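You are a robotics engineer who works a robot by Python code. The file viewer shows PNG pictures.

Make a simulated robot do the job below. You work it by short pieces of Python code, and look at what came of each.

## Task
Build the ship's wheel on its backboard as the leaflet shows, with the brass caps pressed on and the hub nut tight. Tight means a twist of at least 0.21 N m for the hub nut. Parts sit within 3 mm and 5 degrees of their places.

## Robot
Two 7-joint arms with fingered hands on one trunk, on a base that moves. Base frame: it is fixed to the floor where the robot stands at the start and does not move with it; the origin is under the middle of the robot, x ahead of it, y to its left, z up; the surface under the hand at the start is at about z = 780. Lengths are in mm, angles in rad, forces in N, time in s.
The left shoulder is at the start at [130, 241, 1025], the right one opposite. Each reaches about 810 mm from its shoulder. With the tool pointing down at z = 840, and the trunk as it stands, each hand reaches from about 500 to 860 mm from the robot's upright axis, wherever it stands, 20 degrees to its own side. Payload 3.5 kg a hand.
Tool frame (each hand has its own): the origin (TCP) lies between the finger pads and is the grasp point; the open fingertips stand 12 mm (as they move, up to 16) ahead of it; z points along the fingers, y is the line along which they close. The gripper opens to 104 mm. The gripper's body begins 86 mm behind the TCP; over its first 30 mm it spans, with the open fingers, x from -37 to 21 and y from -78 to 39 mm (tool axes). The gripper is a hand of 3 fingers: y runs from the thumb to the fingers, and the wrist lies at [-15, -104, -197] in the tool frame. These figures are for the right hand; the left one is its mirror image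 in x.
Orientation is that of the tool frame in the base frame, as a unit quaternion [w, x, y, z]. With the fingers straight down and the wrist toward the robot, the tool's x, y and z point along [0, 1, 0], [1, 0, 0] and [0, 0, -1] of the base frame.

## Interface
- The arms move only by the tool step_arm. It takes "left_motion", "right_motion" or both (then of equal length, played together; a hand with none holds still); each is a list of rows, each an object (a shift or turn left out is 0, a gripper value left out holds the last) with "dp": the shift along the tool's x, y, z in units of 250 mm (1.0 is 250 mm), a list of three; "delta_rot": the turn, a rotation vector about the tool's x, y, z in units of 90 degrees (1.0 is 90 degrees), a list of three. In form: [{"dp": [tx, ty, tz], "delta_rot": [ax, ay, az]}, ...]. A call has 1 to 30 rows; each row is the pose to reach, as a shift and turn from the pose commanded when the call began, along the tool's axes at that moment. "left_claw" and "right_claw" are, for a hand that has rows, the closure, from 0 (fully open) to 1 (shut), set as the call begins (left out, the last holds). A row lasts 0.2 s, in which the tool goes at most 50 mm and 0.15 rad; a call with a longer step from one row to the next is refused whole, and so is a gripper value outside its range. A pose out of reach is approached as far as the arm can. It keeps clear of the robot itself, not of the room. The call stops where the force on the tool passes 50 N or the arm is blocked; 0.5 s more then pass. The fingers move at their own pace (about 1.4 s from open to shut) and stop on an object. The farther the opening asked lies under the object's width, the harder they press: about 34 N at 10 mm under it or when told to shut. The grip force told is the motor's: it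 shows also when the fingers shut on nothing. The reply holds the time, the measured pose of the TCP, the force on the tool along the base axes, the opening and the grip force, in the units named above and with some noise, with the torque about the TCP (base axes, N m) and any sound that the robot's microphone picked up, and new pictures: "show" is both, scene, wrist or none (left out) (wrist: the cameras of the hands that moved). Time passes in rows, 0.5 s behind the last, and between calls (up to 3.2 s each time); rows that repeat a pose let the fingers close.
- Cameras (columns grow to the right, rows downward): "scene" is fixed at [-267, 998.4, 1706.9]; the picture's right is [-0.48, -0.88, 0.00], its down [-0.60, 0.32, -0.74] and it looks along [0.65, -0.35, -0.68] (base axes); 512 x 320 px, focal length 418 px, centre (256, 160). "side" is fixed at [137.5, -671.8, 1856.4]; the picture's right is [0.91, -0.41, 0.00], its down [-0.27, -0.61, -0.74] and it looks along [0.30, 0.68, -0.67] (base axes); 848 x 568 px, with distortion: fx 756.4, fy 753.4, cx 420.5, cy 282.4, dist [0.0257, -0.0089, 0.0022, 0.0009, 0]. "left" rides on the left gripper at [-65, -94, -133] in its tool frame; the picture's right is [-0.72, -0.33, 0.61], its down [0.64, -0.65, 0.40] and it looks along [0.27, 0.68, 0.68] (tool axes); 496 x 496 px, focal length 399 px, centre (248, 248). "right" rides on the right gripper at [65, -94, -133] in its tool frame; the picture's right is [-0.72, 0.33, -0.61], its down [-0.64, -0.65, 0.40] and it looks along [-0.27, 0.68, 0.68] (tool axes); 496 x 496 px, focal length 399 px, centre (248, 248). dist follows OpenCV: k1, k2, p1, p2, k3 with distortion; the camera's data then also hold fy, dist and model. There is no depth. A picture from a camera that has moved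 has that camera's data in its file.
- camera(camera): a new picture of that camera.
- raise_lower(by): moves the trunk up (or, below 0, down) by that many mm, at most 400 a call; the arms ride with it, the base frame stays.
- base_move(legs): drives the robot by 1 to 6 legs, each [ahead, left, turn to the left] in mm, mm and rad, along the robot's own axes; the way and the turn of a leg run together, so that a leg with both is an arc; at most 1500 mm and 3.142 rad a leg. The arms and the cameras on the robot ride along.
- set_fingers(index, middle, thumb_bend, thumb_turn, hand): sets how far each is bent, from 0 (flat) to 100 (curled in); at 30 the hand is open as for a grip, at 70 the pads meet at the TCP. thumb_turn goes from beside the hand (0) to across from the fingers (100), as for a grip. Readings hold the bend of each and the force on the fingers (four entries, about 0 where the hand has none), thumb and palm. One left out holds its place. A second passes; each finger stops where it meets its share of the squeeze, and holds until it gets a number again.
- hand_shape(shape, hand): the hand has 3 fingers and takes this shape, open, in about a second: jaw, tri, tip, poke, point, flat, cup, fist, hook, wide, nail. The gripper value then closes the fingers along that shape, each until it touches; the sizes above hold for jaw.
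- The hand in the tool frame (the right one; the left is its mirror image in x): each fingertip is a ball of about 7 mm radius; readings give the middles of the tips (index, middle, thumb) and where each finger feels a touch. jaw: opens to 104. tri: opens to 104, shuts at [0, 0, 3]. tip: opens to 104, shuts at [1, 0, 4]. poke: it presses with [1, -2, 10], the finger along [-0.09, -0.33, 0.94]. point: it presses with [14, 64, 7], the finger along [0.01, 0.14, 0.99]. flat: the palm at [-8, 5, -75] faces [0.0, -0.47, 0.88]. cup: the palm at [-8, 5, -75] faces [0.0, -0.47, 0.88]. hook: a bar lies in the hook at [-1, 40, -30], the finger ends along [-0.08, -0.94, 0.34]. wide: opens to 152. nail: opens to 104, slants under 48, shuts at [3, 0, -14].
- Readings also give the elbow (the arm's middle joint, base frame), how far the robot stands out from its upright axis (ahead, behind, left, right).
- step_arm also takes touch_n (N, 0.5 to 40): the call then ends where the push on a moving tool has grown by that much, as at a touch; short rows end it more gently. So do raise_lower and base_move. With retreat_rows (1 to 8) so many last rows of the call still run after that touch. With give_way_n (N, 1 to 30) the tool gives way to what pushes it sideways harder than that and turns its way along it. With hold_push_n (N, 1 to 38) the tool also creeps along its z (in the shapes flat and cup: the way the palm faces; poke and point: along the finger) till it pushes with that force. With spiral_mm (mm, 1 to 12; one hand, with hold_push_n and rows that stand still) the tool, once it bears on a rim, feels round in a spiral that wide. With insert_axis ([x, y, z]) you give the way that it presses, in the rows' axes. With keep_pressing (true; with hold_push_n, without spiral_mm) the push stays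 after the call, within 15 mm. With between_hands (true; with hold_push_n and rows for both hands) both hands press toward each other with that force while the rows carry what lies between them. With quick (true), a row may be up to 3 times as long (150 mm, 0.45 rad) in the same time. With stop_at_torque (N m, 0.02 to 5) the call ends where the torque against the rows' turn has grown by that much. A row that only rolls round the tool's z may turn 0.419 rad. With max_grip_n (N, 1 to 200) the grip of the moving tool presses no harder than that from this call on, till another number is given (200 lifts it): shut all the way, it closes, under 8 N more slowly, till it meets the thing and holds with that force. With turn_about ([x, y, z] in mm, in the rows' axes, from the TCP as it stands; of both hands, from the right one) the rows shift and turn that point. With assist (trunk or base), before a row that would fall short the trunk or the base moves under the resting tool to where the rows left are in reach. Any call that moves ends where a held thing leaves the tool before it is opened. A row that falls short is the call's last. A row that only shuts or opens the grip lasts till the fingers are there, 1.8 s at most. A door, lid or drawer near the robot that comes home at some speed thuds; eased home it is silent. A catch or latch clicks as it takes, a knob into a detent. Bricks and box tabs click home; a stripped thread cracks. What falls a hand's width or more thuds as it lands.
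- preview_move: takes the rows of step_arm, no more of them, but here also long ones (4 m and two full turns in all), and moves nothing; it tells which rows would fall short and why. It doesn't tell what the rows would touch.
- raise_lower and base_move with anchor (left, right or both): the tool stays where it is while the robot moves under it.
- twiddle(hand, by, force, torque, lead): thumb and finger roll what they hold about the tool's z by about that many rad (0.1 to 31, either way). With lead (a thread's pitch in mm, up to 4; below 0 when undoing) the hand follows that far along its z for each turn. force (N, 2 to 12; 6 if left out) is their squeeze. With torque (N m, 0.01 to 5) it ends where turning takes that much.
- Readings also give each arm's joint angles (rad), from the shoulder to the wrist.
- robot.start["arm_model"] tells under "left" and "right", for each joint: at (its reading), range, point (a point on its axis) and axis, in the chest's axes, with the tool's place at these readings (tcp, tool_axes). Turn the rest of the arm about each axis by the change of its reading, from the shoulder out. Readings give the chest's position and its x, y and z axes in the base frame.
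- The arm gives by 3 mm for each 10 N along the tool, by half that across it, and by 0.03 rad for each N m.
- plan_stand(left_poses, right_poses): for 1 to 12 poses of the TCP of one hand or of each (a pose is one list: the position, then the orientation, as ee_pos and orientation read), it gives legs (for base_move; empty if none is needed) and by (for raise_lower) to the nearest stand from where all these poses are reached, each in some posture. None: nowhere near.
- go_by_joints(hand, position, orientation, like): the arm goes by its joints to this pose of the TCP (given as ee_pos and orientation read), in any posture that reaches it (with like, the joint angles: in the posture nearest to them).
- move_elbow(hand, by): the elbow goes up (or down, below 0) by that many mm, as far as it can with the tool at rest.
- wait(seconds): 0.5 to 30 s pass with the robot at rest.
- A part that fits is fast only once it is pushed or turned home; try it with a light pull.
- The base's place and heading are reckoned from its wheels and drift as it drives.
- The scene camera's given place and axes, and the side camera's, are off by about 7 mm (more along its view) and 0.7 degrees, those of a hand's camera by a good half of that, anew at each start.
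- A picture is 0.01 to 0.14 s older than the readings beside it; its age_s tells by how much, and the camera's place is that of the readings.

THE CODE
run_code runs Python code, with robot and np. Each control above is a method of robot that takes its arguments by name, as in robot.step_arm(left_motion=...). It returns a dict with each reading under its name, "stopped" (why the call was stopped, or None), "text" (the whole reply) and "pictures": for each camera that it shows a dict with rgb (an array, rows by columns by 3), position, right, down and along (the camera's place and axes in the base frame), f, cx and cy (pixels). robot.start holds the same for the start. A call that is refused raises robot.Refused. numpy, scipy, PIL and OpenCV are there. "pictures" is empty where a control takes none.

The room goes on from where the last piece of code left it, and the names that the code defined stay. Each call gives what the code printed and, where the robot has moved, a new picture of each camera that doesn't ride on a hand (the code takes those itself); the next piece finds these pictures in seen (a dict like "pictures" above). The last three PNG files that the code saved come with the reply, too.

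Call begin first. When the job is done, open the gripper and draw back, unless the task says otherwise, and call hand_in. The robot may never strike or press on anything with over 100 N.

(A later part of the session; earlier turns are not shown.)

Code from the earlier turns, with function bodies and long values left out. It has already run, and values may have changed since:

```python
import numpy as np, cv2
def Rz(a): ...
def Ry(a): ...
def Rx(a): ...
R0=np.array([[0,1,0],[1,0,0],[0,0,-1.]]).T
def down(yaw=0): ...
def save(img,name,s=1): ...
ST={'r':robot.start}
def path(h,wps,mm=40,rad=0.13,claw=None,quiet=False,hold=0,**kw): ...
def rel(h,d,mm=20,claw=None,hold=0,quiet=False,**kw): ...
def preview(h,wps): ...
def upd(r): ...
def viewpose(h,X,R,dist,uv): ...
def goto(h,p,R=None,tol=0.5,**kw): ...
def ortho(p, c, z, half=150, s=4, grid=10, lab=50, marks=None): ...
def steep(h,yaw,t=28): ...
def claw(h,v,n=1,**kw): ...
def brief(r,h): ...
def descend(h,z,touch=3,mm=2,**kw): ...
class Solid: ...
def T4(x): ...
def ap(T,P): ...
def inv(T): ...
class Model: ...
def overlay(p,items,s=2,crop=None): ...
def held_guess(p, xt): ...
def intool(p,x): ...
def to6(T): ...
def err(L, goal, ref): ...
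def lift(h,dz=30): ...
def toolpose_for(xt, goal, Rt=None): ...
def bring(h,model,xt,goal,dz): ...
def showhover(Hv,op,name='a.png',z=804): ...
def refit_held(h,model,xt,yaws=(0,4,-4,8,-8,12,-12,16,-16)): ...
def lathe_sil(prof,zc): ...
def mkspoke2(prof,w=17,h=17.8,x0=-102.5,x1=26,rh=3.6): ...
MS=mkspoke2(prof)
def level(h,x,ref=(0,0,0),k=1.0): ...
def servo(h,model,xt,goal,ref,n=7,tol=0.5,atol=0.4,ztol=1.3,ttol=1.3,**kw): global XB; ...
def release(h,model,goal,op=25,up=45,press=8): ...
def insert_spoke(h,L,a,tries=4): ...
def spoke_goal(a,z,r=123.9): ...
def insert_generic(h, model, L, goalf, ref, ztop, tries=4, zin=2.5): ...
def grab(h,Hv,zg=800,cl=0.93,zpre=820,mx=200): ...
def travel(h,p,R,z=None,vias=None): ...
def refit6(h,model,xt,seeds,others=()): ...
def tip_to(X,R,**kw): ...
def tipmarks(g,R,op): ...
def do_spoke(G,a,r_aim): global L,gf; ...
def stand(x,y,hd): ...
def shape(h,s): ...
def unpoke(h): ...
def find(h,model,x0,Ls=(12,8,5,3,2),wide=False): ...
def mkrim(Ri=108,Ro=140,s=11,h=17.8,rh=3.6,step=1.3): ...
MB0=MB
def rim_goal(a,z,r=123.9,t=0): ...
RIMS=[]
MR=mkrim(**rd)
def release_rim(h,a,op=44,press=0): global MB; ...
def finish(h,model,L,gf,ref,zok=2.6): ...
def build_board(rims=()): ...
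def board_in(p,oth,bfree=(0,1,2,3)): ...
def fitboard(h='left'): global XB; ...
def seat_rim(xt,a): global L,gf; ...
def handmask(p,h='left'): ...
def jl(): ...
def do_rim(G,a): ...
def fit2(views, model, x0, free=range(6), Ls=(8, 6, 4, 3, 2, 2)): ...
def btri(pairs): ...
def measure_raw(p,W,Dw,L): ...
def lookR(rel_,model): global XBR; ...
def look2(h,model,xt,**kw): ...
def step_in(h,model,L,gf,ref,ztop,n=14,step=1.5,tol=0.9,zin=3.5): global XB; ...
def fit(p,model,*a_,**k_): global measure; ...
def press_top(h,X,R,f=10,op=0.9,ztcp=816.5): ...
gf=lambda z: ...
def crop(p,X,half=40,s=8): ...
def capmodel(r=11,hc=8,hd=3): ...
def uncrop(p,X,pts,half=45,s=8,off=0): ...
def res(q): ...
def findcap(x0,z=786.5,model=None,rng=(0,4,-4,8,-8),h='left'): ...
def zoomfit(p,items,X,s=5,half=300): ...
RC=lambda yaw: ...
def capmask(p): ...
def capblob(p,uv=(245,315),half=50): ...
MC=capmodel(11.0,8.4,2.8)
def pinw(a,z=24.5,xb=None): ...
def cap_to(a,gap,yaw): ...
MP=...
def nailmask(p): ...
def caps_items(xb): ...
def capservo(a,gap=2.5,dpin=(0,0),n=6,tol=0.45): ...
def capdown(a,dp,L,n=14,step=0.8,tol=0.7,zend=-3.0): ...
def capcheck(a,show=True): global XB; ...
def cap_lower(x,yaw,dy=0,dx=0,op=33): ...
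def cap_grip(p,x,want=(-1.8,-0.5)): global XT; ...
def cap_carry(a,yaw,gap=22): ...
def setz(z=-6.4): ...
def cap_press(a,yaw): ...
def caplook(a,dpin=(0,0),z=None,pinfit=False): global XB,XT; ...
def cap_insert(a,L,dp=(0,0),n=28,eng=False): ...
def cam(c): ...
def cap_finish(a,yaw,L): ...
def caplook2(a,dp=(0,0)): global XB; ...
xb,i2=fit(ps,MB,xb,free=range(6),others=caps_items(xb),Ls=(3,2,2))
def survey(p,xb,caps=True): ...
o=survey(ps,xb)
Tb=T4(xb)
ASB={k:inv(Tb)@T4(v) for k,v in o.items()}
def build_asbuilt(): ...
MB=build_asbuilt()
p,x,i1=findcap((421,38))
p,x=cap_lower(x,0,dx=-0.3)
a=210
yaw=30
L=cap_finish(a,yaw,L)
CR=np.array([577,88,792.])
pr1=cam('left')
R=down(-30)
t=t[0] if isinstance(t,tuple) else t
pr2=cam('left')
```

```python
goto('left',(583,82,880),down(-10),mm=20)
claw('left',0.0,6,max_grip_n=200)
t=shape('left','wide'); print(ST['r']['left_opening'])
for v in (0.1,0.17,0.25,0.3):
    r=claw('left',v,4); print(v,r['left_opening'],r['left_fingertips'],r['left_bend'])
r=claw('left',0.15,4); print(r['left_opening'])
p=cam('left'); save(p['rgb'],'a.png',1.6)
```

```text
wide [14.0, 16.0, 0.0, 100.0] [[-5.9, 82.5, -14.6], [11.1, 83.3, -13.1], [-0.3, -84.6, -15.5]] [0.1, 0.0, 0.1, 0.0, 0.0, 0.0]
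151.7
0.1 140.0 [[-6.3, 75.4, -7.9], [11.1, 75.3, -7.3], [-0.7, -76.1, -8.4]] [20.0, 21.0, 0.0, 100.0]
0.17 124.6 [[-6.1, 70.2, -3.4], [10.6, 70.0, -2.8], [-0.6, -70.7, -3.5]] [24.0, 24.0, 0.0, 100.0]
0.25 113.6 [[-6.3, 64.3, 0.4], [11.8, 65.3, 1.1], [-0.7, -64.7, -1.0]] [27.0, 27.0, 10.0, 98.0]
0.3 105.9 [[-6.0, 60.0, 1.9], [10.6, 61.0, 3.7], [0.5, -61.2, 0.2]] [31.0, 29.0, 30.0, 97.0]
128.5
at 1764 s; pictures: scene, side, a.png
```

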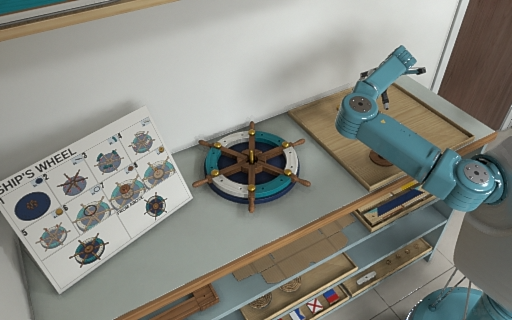

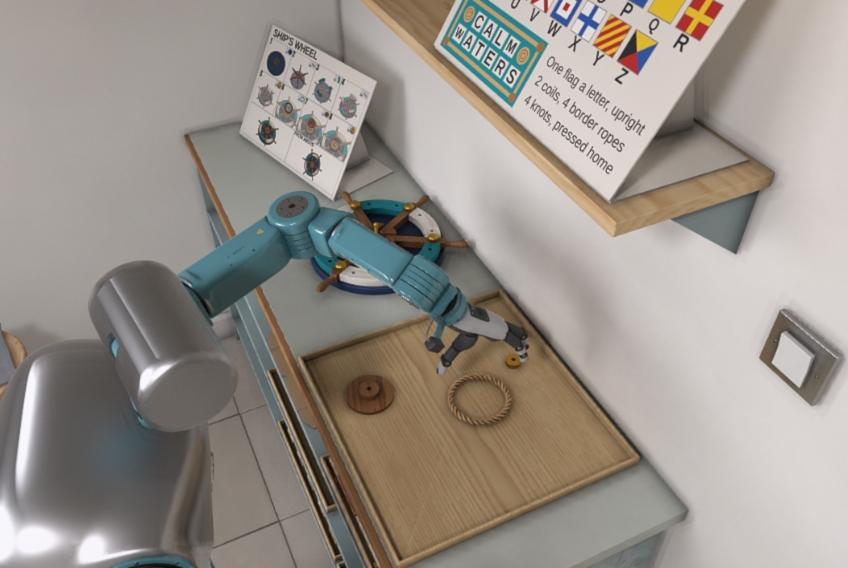

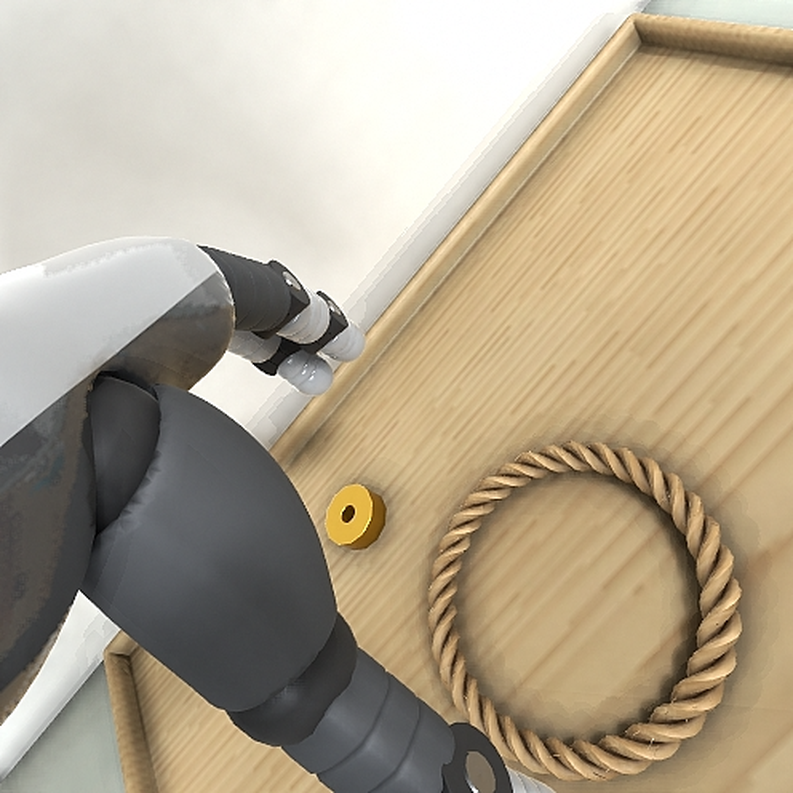

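```python
def torus_model(Rr=51,r=5.2):
    ph=np.linspace(0,2*np.pi,145); c=np.stack([Rr*np.cos(ph),Rr*np.sin(ph),0*ph],1); t=np.stack([-np.sin(ph),np.cos(ph),0*ph],1)
    def mk(sg):
        def f(cam_):
            v=c-cam_; n=np.cross(t,v); n/=np.linalg.norm(n,axis=1)[:,None]; return c+sg*r*n
        return f
    m=Model([],[mk(1),mk(-1)],step=1.5); m.lin=False; return m
for Rr,r_ in [(51,5.0),(51,5.4),(50.5,5.2),(51.5,5.2)]:
    m=torus_model(Rr,r_); print(Rr,r_,[fit(pp,m,np.array([583,82.5,792,0,0,0.]),free=(0,1),Ls=(5,4,3,3)) for pp in (pr1,pr2)])
MT=torus_model(51,5.2)
claw('left',0.2,3); print(ST['r']['left_opening'],ST['r']['left_fingertips'])
R=down(-5); goto('left',np.r_[583,82.5,815]-R@[1.5,0,0],R,mm=15)
upd(robot.wait(seconds=0.5)); p=cam('left'); p['hand']='left'
x,i1=fit(p,MT,np.array([583,82.5,792,0,0,0.]),free=(0,1),Ls=(7,5,4,3)); print(x,i1,to6(intool(p,x))[:3])
save(overlay(p,[(MT,x)],2),'a.png')
```

```text
51 5.0 [(array([582.63,  82.98, 792.  ,   0.  ,   0.  ,   0.  ]), {'n': 290, 'good': 0.59, 'rms': 0.54}), (array([583.3 ,  83.67, 792.  ,   0.  ,   0.  ,   0.  ]), {'n': 290, 'good': 0.57, 'rms': 0.54})]
51 5.4 [(array([582.54,  82.67, 792.  ,   0.  ,   0.  ,   0.  ]), {'n': 290, 'good': 0.73, 'rms': 0.49}), (array([583.18,  83.33, 792.  ,   0.  ,   0.  ,   0.  ]), {'n': 290, 'good': 0.63, 'rms': 0.48})]
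50.5 5.2 [(array([582.53,  82.81, 792.  ,   0.  ,   0.  ,   0.  ]), {'n': 290, 'good': 0.54, 'rms': 0.52}), (array([582.86,  83.68, 792.  ,   0.  ,   0.  ,   0.  ]), {'n': 290, 'good': 0.53, 'rms': 0.61})]
51.5 5.2 [(array([582.98,  82.96, 792.  ,   0.  ,   0.  ,   0.  ]), {'n': 290, 'good': 0.5, 'rms': 0.6}), (array([583.55,  83.31, 792.  ,   0.  ,   0.  ,   0.  ]), {'n': 290, 'good': 0.42, 'rms': 0.54})]
122.4 [[-6.1, 66.8, -2.9], [10.7, 67.2, -0.6], [0.0, -68.1, -3.4]]
[583.56  80.91 792.     0.     0.     0.  ] {'n': 192, 'good': 0.57, 'rms': 0.55} [ 1.21  0.44 23.88]
at 1768 s; pictures: scene, side, a.png
```

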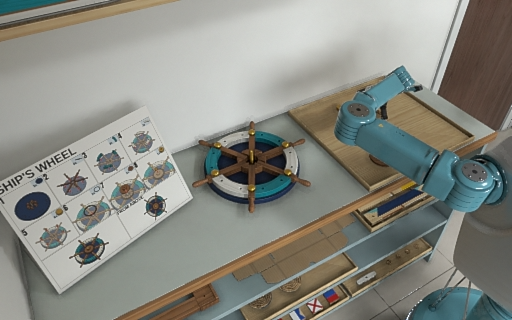

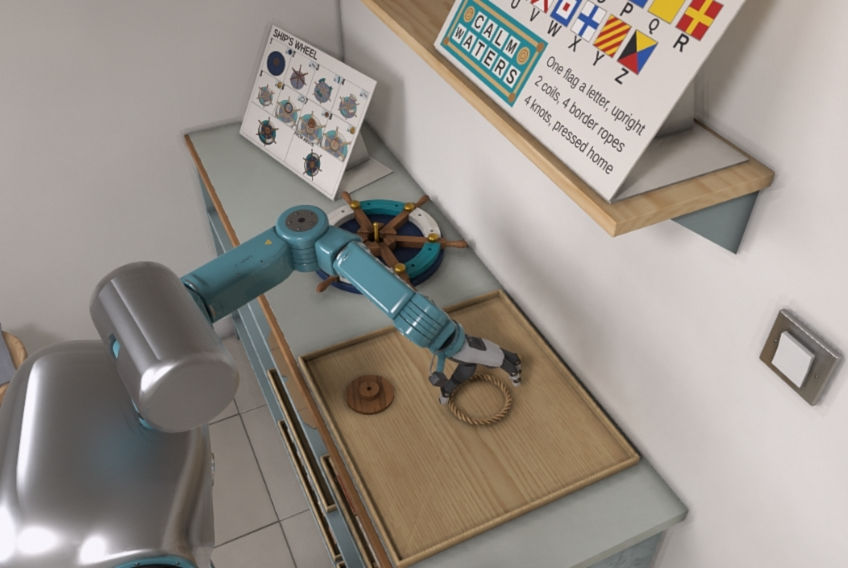

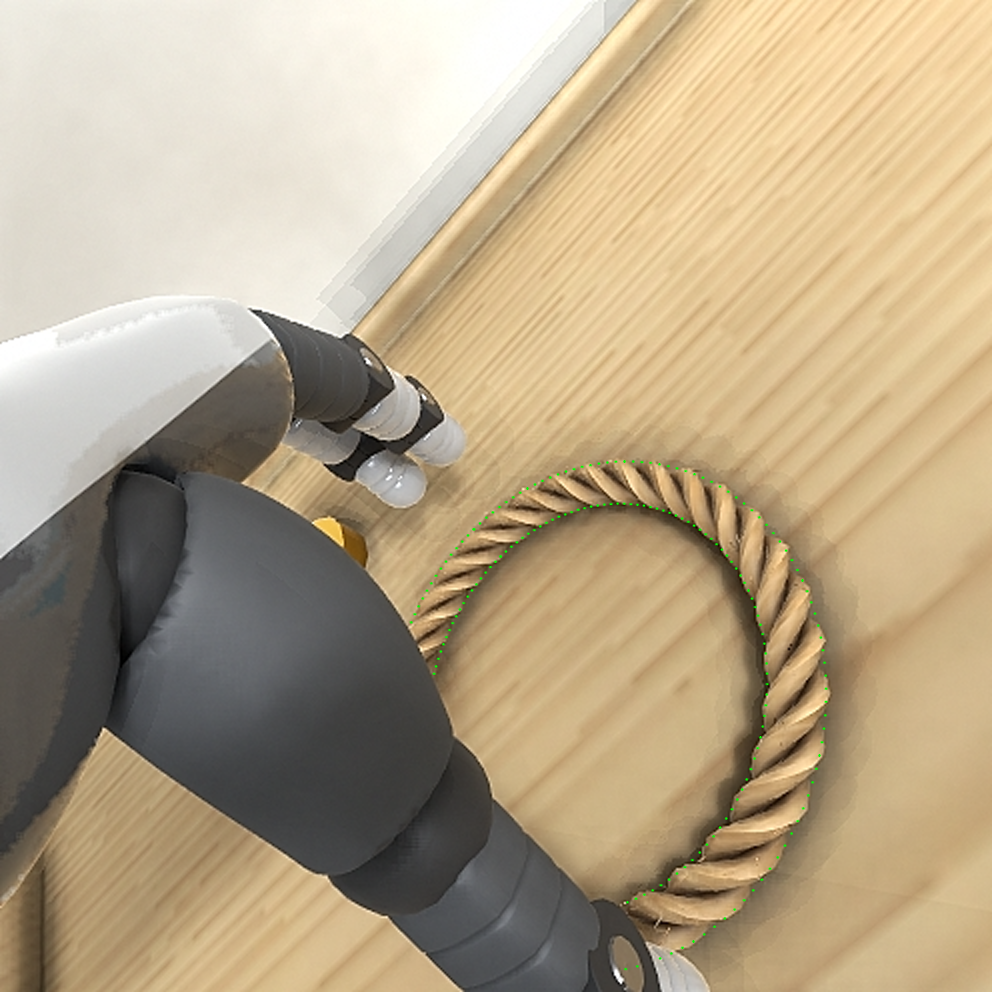

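```python
MT=torus_model(51,5.4)
r=descend('left',788,touch=2.5,mm=1.5); print(r['left_finger forces'],r.get('left_touch'))
rel('left',(0,0,1.5),mm=2,quiet=True)
r=claw('left',0.36,8,max_grip_n=6,hold_push_n=2); brief(r,'left'); print(r['left_finger forces'],r['left_fingertips'],r.get('left_touch'))
upd(robot.wait(seconds=0.5)); p=cam('left'); p['hand']='left'
x,i1=fit(p,MT,x,free=(0,1),Ls=(7,5,4,3)); XT=intool(p,x); print(x,i1,to6(XT)[:3])
r=rel('left',(0,0,6),mm=2)
for k in range(4):
    r=upd(robot.wait(seconds=0.5 if k==0 else 4)); q=cam('left'); q['hand']='left'
    y,i=fit(q,MT,held_guess(q,XT),free=(0,1,2,4,5),Ls=(7,5,4,3)); print(y,i,to6(intool(q,y))[:3],r['left_opening'],r['left_finger forces'],r.get('left_touch'))
save(overlay(q,[(MT,y)],2),'a.png')
```

```text
[l] t=1773 p=[581.3  80.8 791.8] yaw=-5.0 z=[0.003, -0.0] F=[0.7, -0.9, 1.1] T=[0.02, -0.08, 0.0] op=123.3 g=0.0 elb_z=1017 STOP:stopped in row 18 (left hand): the force on the tool changed by as much as was asked; the commanded pose now l 
[0.0, 0.7, 0.0, 0.0, 0.1, 0.0] [None, [7.7, 70.9, 5.5], None]
[l] t=1776 p=[582.7  81.  795.5] yaw=-4.9 z=[0.006, 0.003] F=[-0.5, 0.6, 2.7] T=[0.0, -0.16, -0.04] op=108.5 g=5.7 elb_z=1019  
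[6.3, 3.9, 0.0, 0.1, 8.6, 0.0] [[-6.6, 62.6, 0.7], [11.1, 62.2, 3.7], [0.8, -63.2, 0.1]] [[-5.5, 58.1, -2.3], [10.6, 60.0, 6.0], [0.6, -56.2, -3.4]]
[581.66  81.67 792.     0.     0.     0.  ] {'n': 170, 'good': 0.49, 'rms': 0.55} [ 1.37 -0.87  3.5 ]
[l] t=1777 p=[583.8  80.5 801.4] yaw=-5.0 z=[0.001, 0.001] F=[-0.1, 0.1, -0.6] T=[0.0, -0.02, 0.01] op=106.4 g=5.7 elb_z=1017  
[582.19  80.77 794.24   0.02  -0.31  -0.35] {'n': 175, 'good': 0.58, 'rms': 0.51} [ 1.38 -0.47  5.88] 106.0 [5.9, 2.1, 0.1, 0.1, 7.6, 0.0] [[-5.5, 56.9, -1.0], [10.0, 55.8, 3.1], [0.1, -56.5, -1.7]]
[582.12  80.61 794.68   0.01   0.55  -1.58] {'n': 171, 'good': 0.59, 'rms': 0.51} [ 1.33 -0.52  5.32] 108.0 [6.2, 1.9, 0.0, 0.1, 8.0, 0.1] [[-4.5, 56.5, -1.9], [9.8, 55.6, 2.6], [0.3, -56.7, -1.9]]
[582.19  80.8  793.98   0.01  -0.37  -0.09] {'n': 174, 'good': 0.57, 'rms': 0.5} [ 1.52 -0.47  6.03] 106.5 [6.6, 2.3, 0.0, 0.1, 8.3, 0.0] [[-5.3, 57.3, -1.5], [10.0, 55.6, 3.0], [0.2, -56.4, -1.2]]
[582.17  80.99 793.87   0.01  -0.23   1.72] {'n': 176, 'good': 0.62, 'rms': 0.52} [ 1.71 -0.5   6.14] 105.8 [5.9, 2.3, 0.0, 0.0, 7.8, 0.0] [[-4.8, 57.3, -0.6], [10.4, 56.1, 3.0], [0.2, -57.5, -1.4]]
at 1790 s; pictures: scene, side, a.png
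```

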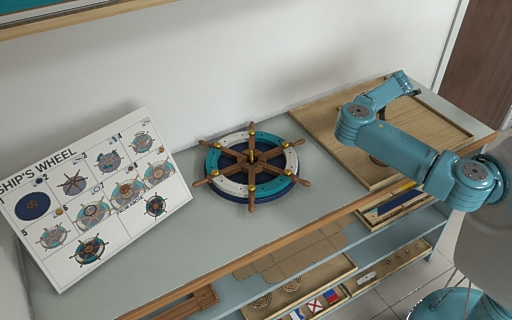

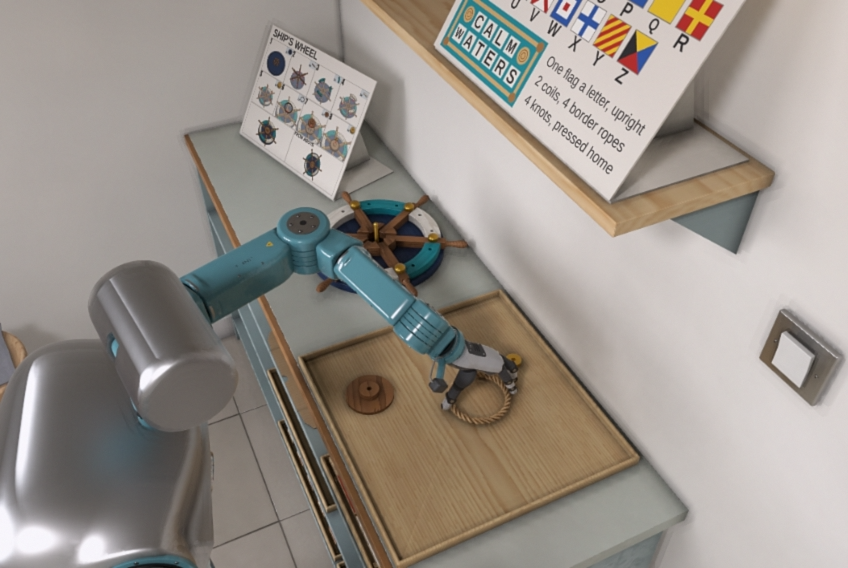

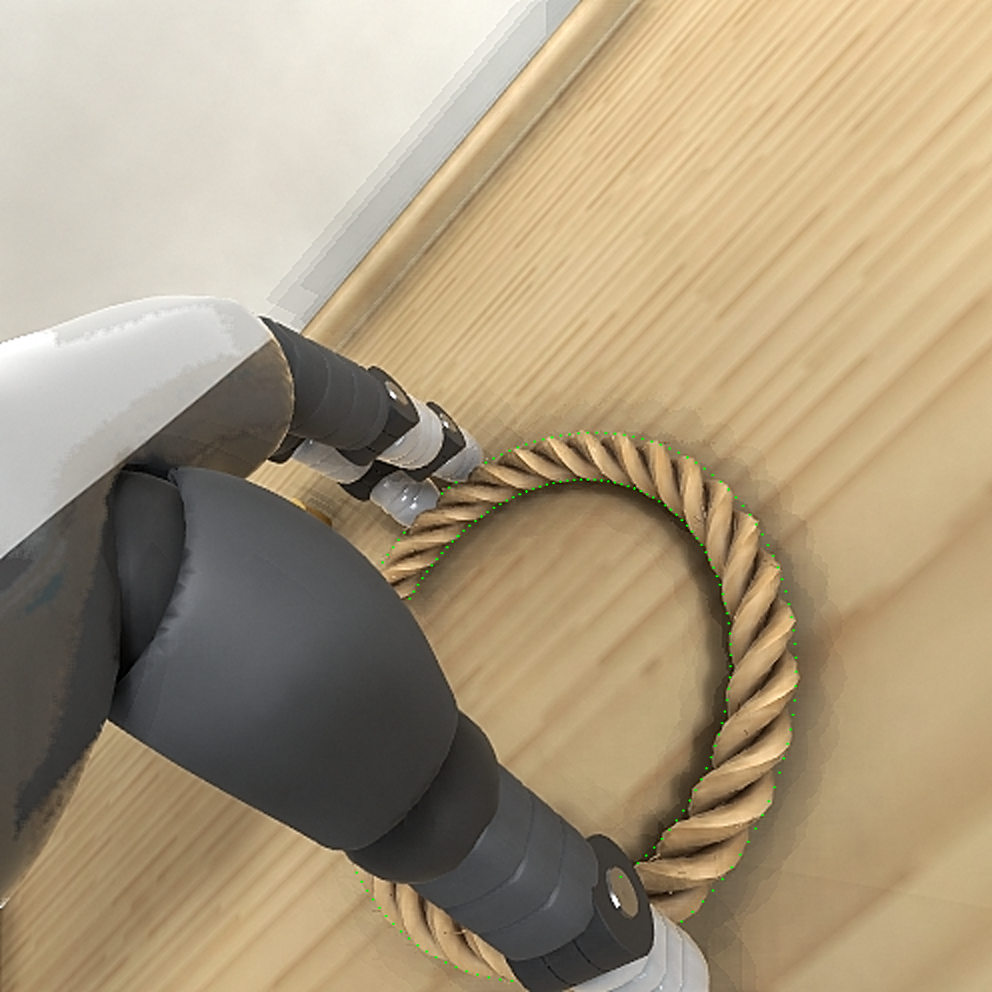

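```python
XT=intool(q,y)
r=rel('left',(0,0,8),mm=2)
for k in range(4):
    r=upd(robot.wait(seconds=0.5 if k==0 else 5)); q=cam('left'); q['hand']='left'
    y,i=fit(q,MT,held_guess(q,XT),free=(0,1,2,4,5),Ls=(7,5,4,3)); print(y,i,to6(intool(q,y))[:3],r['left_opening'],r['left_finger forces'],r.get('left_touch'))
save(overlay(q,[(MT,y)],2),'a.png')
```

```text
[l] t=1791 p=[581.8  80.  809. ] yaw=-5.0 z=[0.001, 0.001] F=[0.1, -0.2, -0.3] T=[0.03, 0.02, -0.02] op=105.9 g=6.1 elb_z=1026  
[581.92  81.93 801.92   0.02  -0.98   1.5 ] {'n': 176, 'good': 0.55, 'rms': 0.55} [1.89 0.37 7.62] 105.9 [5.9, 2.3, 0.1, 0.1, 7.9, 0.1] [[-5.4, 57.1, -0.8], [9.8, 55.7, 3.2], [-0.4, -56.7, -0.4]]
[580.47  81.76 803.9    0.02   0.36  -0.89] {'n': 169, 'good': 0.64, 'rms': 0.54} [ 1.59 -1.16  5.63] 107.4 [5.5, 2.5, 0.0, 0.1, 7.5, 0.1] [[-5.1, 57.9, -1.9], [9.9, 56.0, 3.0], [0.0, -57.6, -2.2]]
[582.26  82.94 800.26   0.02  -5.39   5.21] {'n': 168, 'good': 0.39, 'rms': 0.57} [2.93 0.62 9.28] 105.9 [7.3, 1.0, 0.1, 0.0, 8.5, 0.0] [[-3.9, 55.0, 1.5], [11.3, 53.4, 2.7], [-0.3, -58.5, -2.1]]
[582.93  83.2  799.29   0.03  -1.47   5.04] {'n': 178, 'good': 0.56, 'rms': 0.53} [ 3.23  1.17 10.24] 106.9 [7.6, 2.3, 0.1, 0.0, 10.1, 0.1] [[-5.4, 57.2, 1.6], [9.6, 56.6, 3.3], [1.4, -57.5, -1.6]]
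at 1806 s; pictures: scene, side, a.png
```

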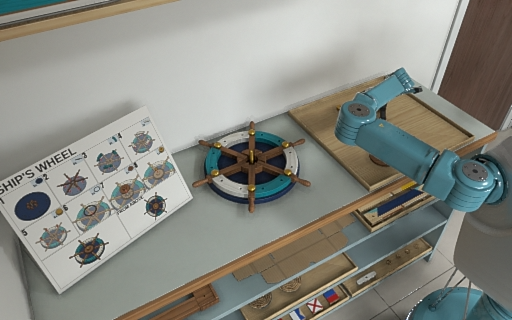

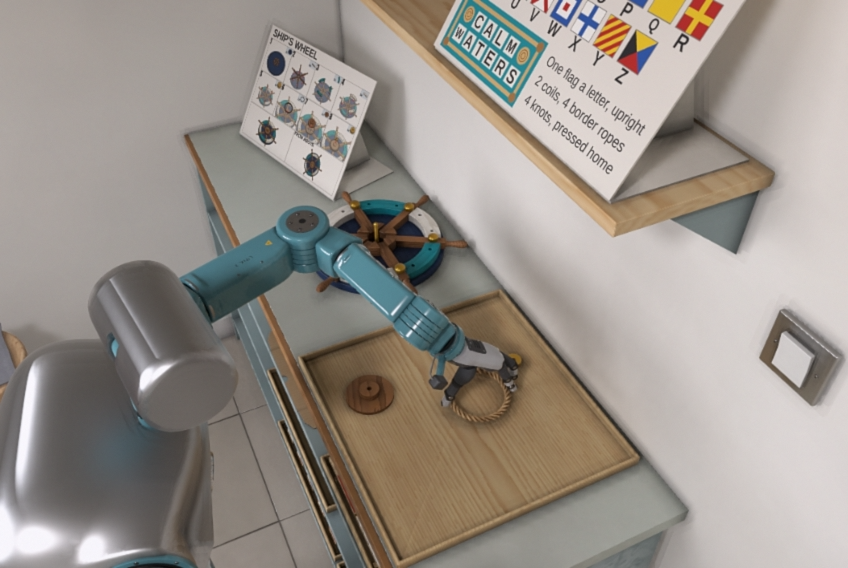

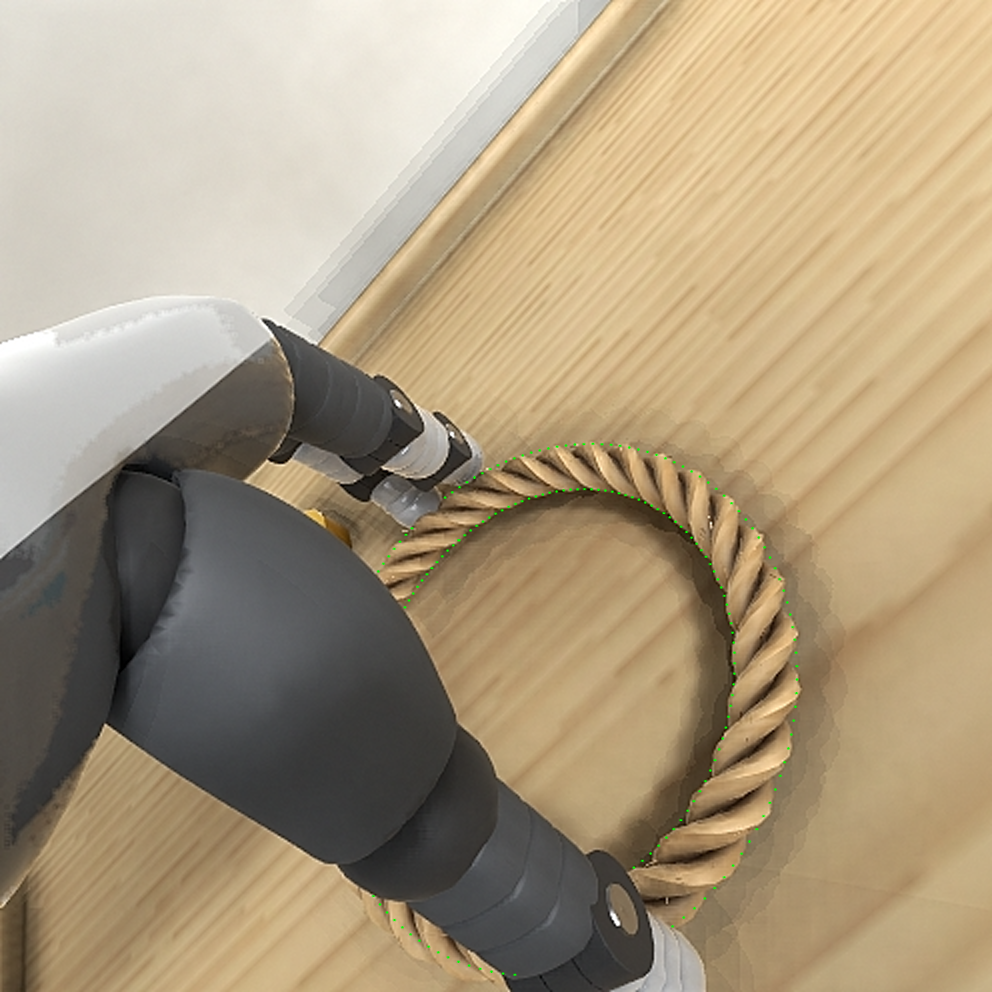

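```python
r=descend('left',797,touch=2.5,mm=2); print(r['left_opening'],r['left_finger forces'])
r=claw('left',0.2,4,max_grip_n=200); rel('left',(0,0,12),mm=4,quiet=True)
upd(robot.wait(seconds=0.5)); p=cam('left'); p['hand']='left'
x,i1=fit(p,MT,np.r_[y[:2],792,0,0,0],free=(0,1),Ls=(9,7,5,4,3)); print(x,i1,to6(intool(p,x))[:3],ST['r']['left_fingertips'])
save(overlay(p,[(MT,x)],1.5),'a.png')
```

```text
[l] t=1808 p=[583.4  78.8 796.8] yaw=-5.0 z=[0.004, 0.001] F=[-1.4, 0.2, 0.2] T=[-0.05, -0.04, -0.03] op=105.9 g=6.1 elb_z=1019  
105.9 [6.1, 2.9, 0.0, 0.0, 9.0, 0.0]
[582.67  84.09 792.     0.     0.     0.  ] {'n': 191, 'good': 0.35, 'rms': 0.63} [ 3.96 -0.92 17.76] [[-5.4, 63.4, 0.6], [10.7, 67.9, -1.5], [-0.4, -67.8, -3.8]]
at 1811 s; pictures: scene, side, a.png
```

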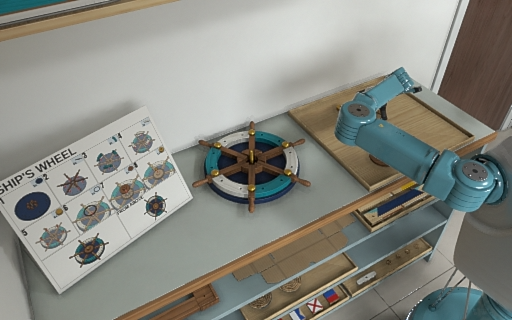

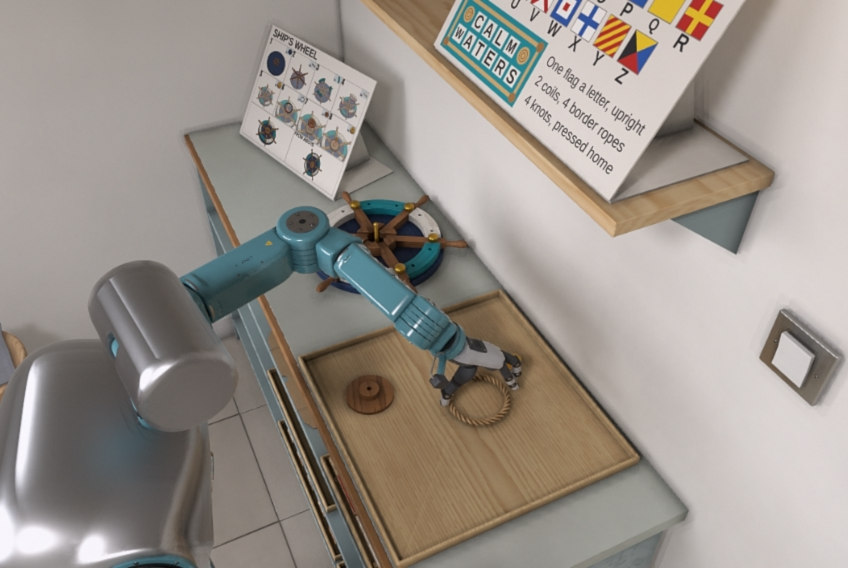

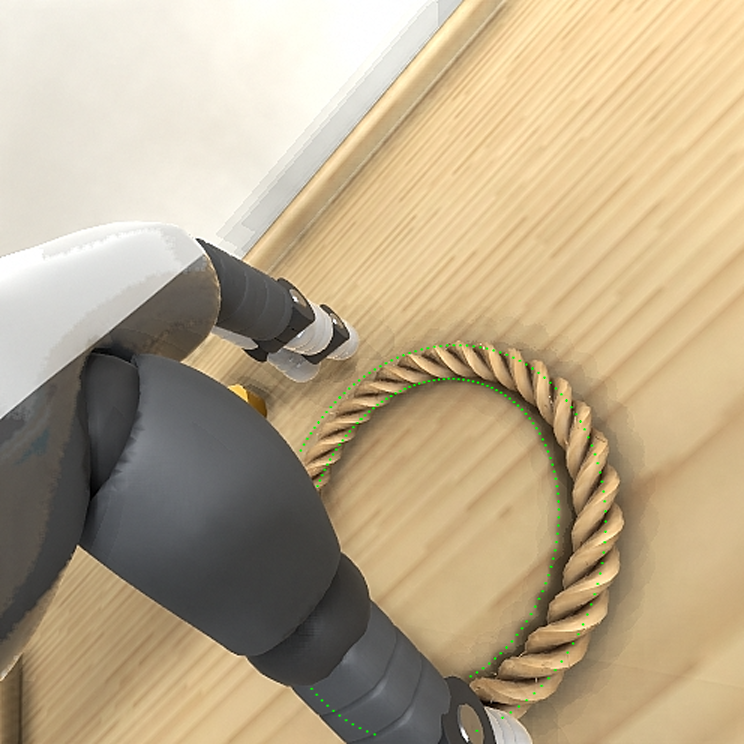

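```python
def findring(x0,z=792,free=(0,1),others=()):
    upd(robot.wait(seconds=0.5)); p=cam('left'); p['hand']='left'; c=[]
    for dx,dy in [(0,0),(2.5,0),(-2.5,0),(0,2.5),(0,-2.5),(-3,-3),(3,3),(3,-3),(-3,3)]:
        c.append(fit(p,MT,np.r_[x0[0]+dx,x0[1]+dy,z,0,0,0],free=free,others=list(others),Ls=(5,4,3,3)))
    x,i=max(c,key=lambda t:t[1]['good']); return p,x,i
claw('left',0.17,3); claw('left',0.21,3); print(ST['r']['left_opening'],ST['r']['left_fingertips'])
p,x,i1=findring((582,81)); print(x,i1)
RW=lambda yaw: Rz(yaw)@Rx(5)@Ry(-0.7)@R0
R=RW(-5); print('tips',[(R@np.array(t)).round(1) for t in ([-6.6,62.6,0.7],[11.1,62.2,3.7],[0.8,-63.2,0.1])])
goto('left',np.r_[x[:2],803]-R@[1.5,-0.5,3]*[1,1,0],R,mm=6)
r=descend('left',788,touch=2.5,mm=1.2); print(r['left_finger forces'],r.get('left_touch'))
rel('left',(0,0,1.5),mm=2,quiet=True)
r=claw('left',0.32,8,max_grip_n=200,hold_push_n=4); brief(r,'left'); print(r['left_finger forces'],r['left_fingertips'],r.get('left_touch'))
p,x,i1=findring(x); XT=intool(p,x); print(x,i1,to6(XT)[:3])
r=rel('left',(0,0,10),mm=2); ims=[]
for k in range(5):
    r=upd(robot.wait(seconds=0.5 if k==0 else 5)); q=cam('left'); q['hand']='left'
    y,i=fit(q,MT,held_guess(q,XT),free=(0,1),Ls=(7,5,4,3)); print(i,to6(intool(q,y))[:3],r['left_opening'],r['left_finger forces'],r.get('left_touch')); ims.append(q['rgb'][200:496,170:430])
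save(np.hstack([ims[0],ims[-1],cv2.absdiff(ims[0],ims[-1])*3]),'a.png',2)
```

```text
119.4 [[-6.2, 66.9, -1.6], [11.5, 66.6, -0.8], [0.4, -67.9, -2.9]]
[580.47  80.92 792.     0.     0.     0.  ] {'n': 188, 'good': 0.55, 'rms': 0.53}
tips [array([ 61.8, -12. ,  -0.5]), array([63. ,  5.8, -2. ]), array([-62.9,   6.4,  -0.8])]
[l] t=1823 p=[581.6  79.4 790.9] yaw=-5.0 z=[0.021, 0.084] F=[-0.6, -0.5, 0.7] T=[0.02, 0.01, 0.0] op=120.9 g=0.0 elb_z=1021 STOP:stopped in row 12 (left hand): the force on the tool changed by as much as was asked; the commanded pose now l 
[0.1, 0.5, 0.1, 0.0, 0.3, 0.1] [None, [7.2, 70.2, 6.7], [-1.5, -67.0, 3.9]]
[l] t=1826 p=[581.   78.5 793.1] yaw=-5.1 z=[0.024, 0.087] F=[-0.9, -0.6, 3.8] T=[-0.04, 0.11, 0.07] op=111.1 g=29.7 elb_z=1022  
[20.1, 9.3, 0.1, 0.0, 30.5, 0.0] [[-7.4, 61.2, 0.5], [11.8, 61.4, 2.4], [0.3, -62.0, 0.0]] [[-6.5, 56.7, -2.6], [11.0, 56.6, 2.5], [0.4, -57.4, -3.7]]
[579.99  81.26 792.     0.     0.     0.  ] {'n': 169, 'good': 0.54, 'rms': 0.5} [2.73 0.6  4.5 ]
[l] t=1828 p=[582.4  78.4 804.6] yaw=-5.1 z=[0.022, 0.085] F=[0.7, -0.3, -0.8] T=[0.0, -0.01, -0.04] op=100.3 g=12.3 elb_z=1026  
{'n': 167, 'good': 0.57, 'rms': 0.53} [ 3.31 -0.23  4.54] 110.0 [6.0, 2.3, 0.0, 0.0, 8.0, 0.0] [[-4.8, 57.7, -2.4], [10.5, 56.0, 3.2], [-0.1, -56.7, -3.8]]
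{'n': 168, 'good': 0.29, 'rms': 0.49} [3.02 1.03 4.54] 106.0 [10.9, 4.0, 0.0, 0.0, 15.1, 0.0] [[-5.5, 56.0, 2.7], [10.0, 56.3, 3.6], [0.0, -57.3, -2.0]]
{'n': 169, 'good': 0.25, 'rms': 0.55} [3.22 0.08 4.54] 106.0 [7.2, 2.6, 0.1, 0.1, 9.7, 0.1] [[-5.2, 54.9, 1.9], [9.6, 54.6, 3.8], [-0.3, -58.5, -2.0]]
{'n': 171, 'good': 0.27, 'rms': 0.6} [3.04 0.33 4.53] 105.9 [9.7, 5.1, 0.0, 0.1, 14.2, 0.0] [[-4.8, 55.2, 2.4], [10.6, 56.2, 3.5], [0.3, -58.4, 0.1]]
{'n': 170, 'good': 0.3, 'rms': 0.46} [3.48 1.4  4.59] 105.2 [2.8, 1.5, 0.1, 0.1, 3.2, 0.0] [[-6.1, 55.8, 9.2], [8.2, 59.0, 10.7], [1.1, -52.5, 1.3]]
at 1849 s; pictures: scene, side, a.png
```

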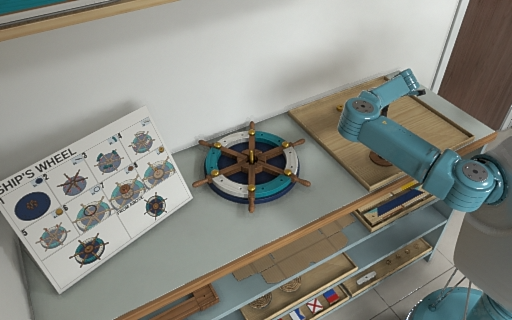

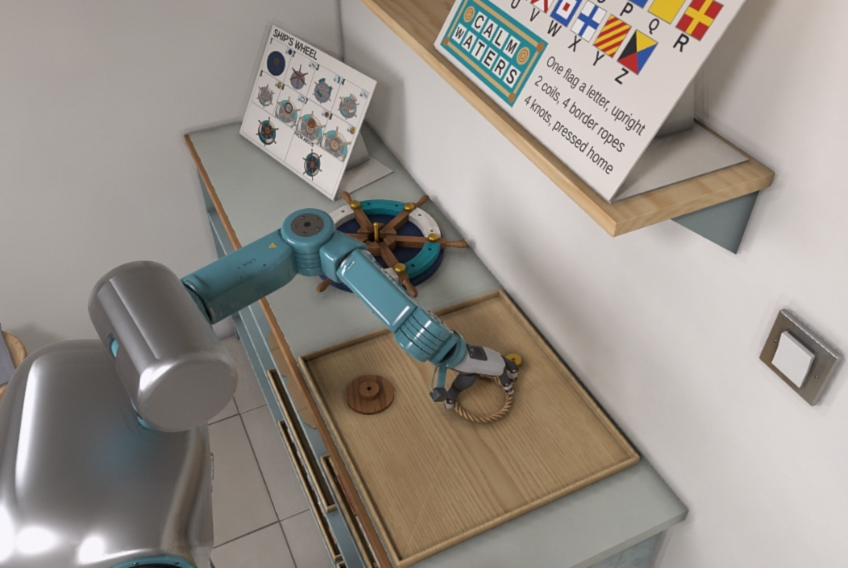

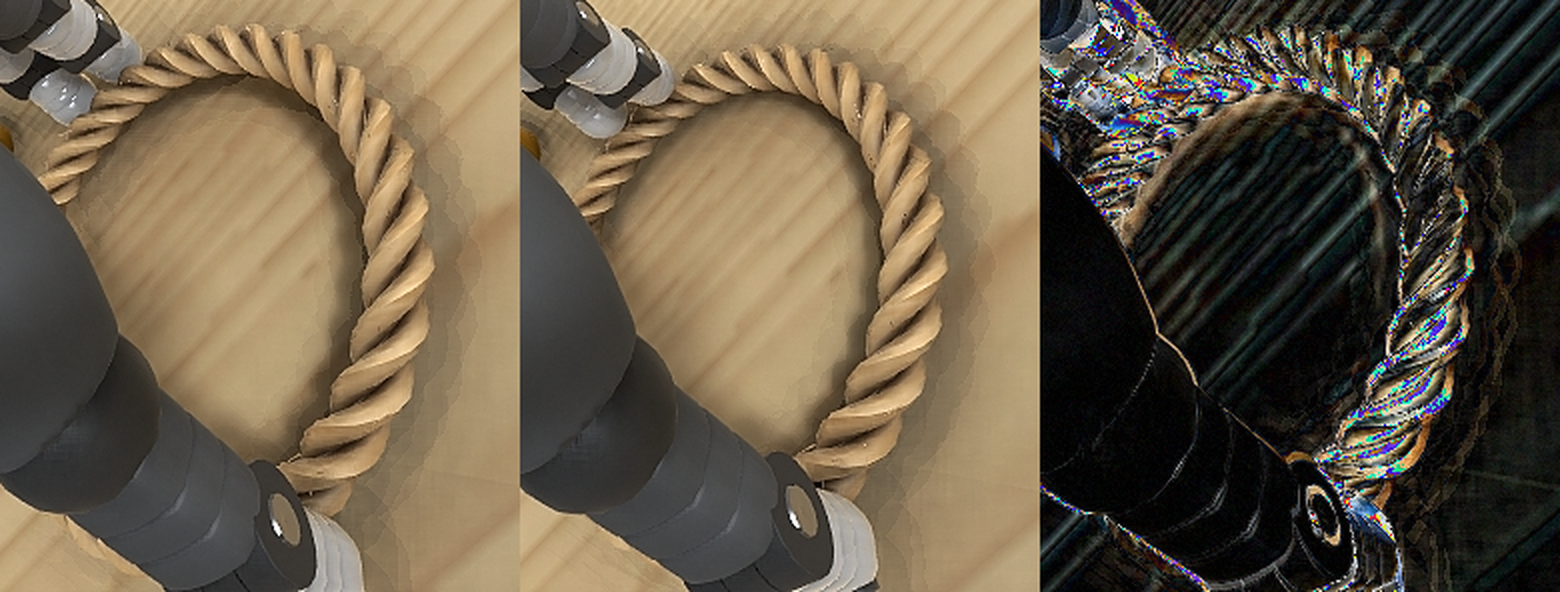

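```python
r=descend('left',796,touch=2.5,mm=2)
r=claw('left',0.15,4,max_grip_n=200); rel('left',(0,0,25),mm=5,quiet=True)
goto('left',(560,82,860),down(0),mm=15)
claw('left',0.35,3); t=shape('left','jaw'); t=shape('left','tip')
for op in (30,20,11):
    r=claw('left',1-op/104,5); print(op,r['left_opening'],r['left_fingertips'],r['left_bend'])
pt=cam('left'); r=claw('left',1-26/104,3)
goto('left',(530,82,830),down(0),mm=15)
p,x,i1=findring((581,81)); print(x,i1)
save(np.hstack([cv2.resize(pt['rgb'],None,fx=1.5,fy=1.5),overlay(p,[(MT,x)],1.5)]),'a.png')
```

```text
[l] t=1850 p=[582.9  78.8 805.9] yaw=-5.3 z=[0.038, 0.086] F=[-0.1, -0.9, 1.2] T=[0.02, -0.11, -0.02] op=102.8 g=1.5 elb_z=1024 STOP:stopped in row 3 (left hand): the force on the tool changed by as much as was asked; the commanded pose now li 
jaw [33.0, 30.0, 30.0, 97.0] [[-5.7, 54.2, 4.7], [10.7, 59.1, 4.2], [0.2, -58.4, 2.7]] [0.0, 0.0, 0.1, 0.0, 0.0, 0.1]
tip [30.0, 93.0, 30.0, 97.0] [[0.2, 58.5, 2.1], [10.0, -2.6, -46.9], [0.2, -58.4, 2.7]] [0.1, 0.0, 0.0, 0.0, 0.1, 0.0]
30 29.3 [[-0.7, 21.3, 4.1], [9.0, -4.4, -47.1], [0.6, -22.9, 3.2]] [58.0, 93.0, 59.0, 100.0]
20 23.0 [[-1.2, 16.5, 2.7], [9.0, -4.4, -47.1], [0.1, -17.6, 3.3]] [62.0, 93.0, 62.0, 100.0]
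11 11.0 [[-0.7, 12.4, 4.2], [9.0, -4.4, -47.1], [-0.5, -13.8, 2.3]] [66.0, 93.0, 66.0, 100.0]
[580.    83.11 792.     0.     0.     0.  ] {'n': 182, 'good': 0.4, 'rms': 0.57}
at 1872 s; pictures: scene, side, a.png
```

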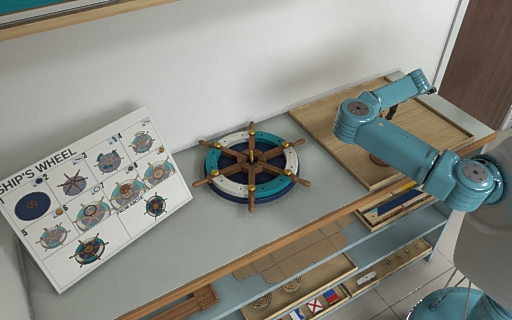

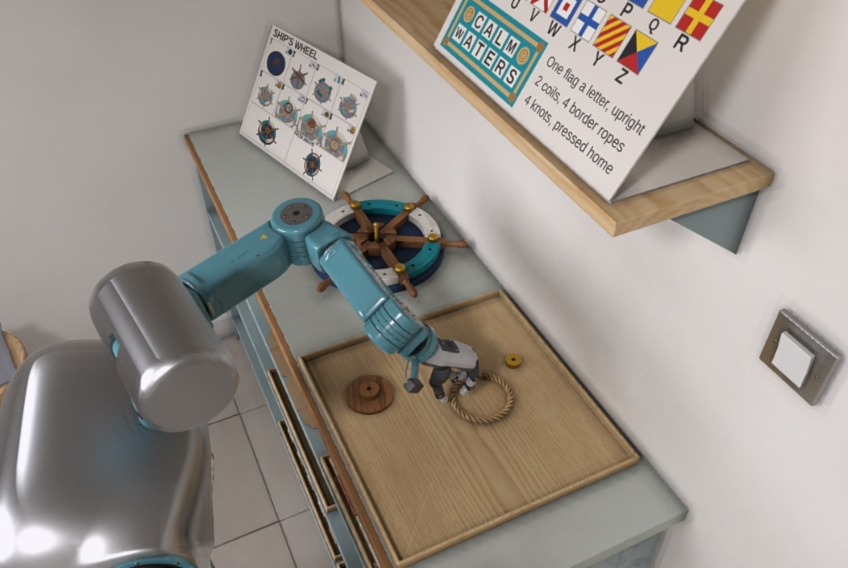

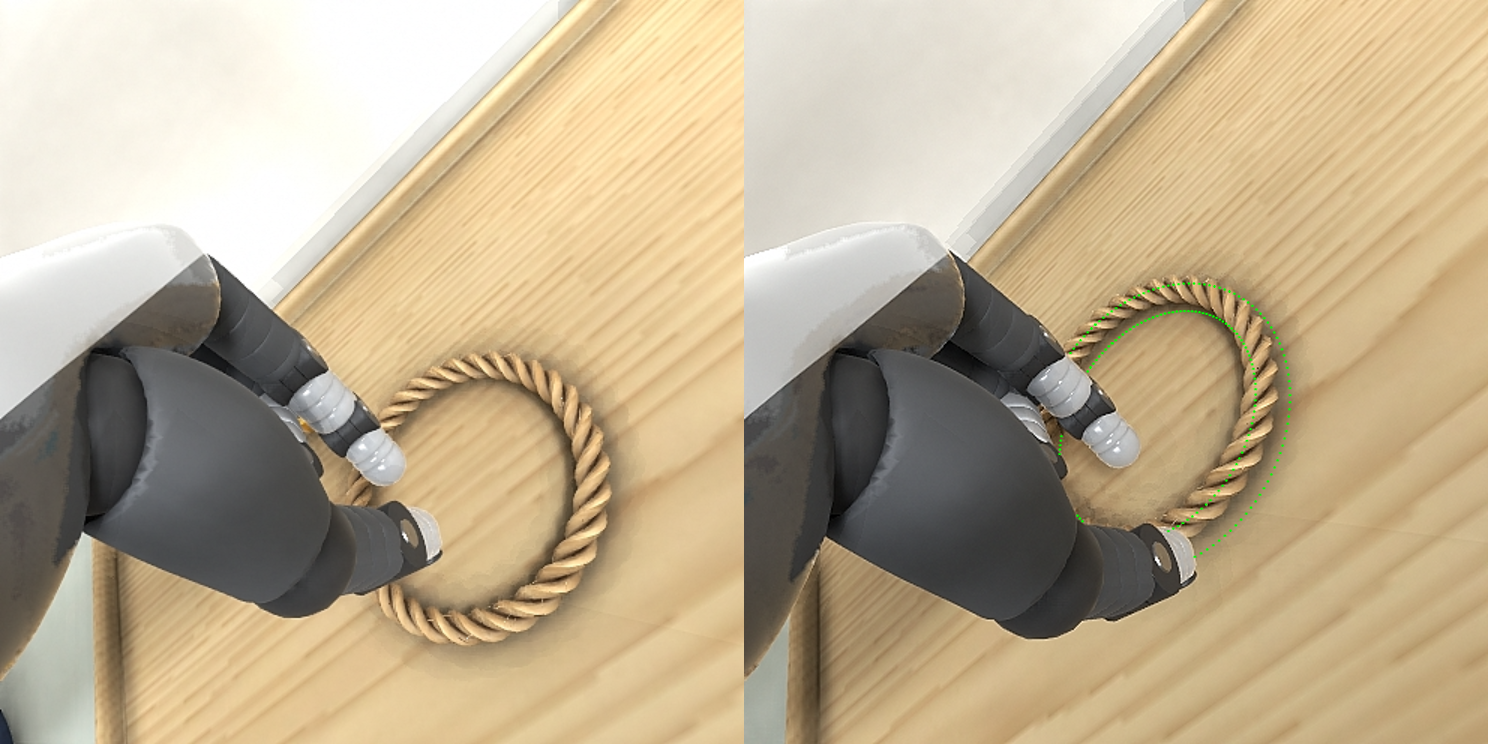

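```python
p,x,i1=findring((590,86)); print(x,i1); assert i1['good']>0.5
R=down(0); g=np.r_[x[:2],0]-R@[-0.5,51-0.6,0]
goto('left',(g[0],g[1],808),R,mm=6)
p,x,i1=findring(x); print(x,i1,to6(intool(p,x))[:3]); g=np.r_[x[:2],0]-R@[-0.5,51-0.6,0]
goto('left',(g[0],g[1],803),R,mm=4,touch_n=3)
r=descend('left',794,touch=2.5,mm=1.0); print(r['left_finger forces'],r.get('left_touch'))
save(overlay(p,[(MT,x)],1.5),'a.png')
```

```text
[586.32  87.3  792.     0.     0.     0.  ] {'n': 173, 'good': 0.54, 'rms': 0.51}
[585.66  83.61 792.     0.     0.     0.  ] {'n': 181, 'good': 0.52, 'rms': 0.47} [-2.68 50.45 16.49]
[l] t=1879 p=[534.   82.9 797.8] yaw=0.4 z=[0.0, -0.006] F=[-0.2, -0.4, 0.3] T=[0.01, 0.02, 0.02] op=27.0 g=0.1 elb_z=1015 STOP:stopped in row 10 (left hand): the force on the tool changed by as much as was asked; the commanded pose now l 
[0.1, 0.0, 0.0, 0.0, 0.3, 0.0] None
at 1879 s; pictures: scene, side, a.png
```

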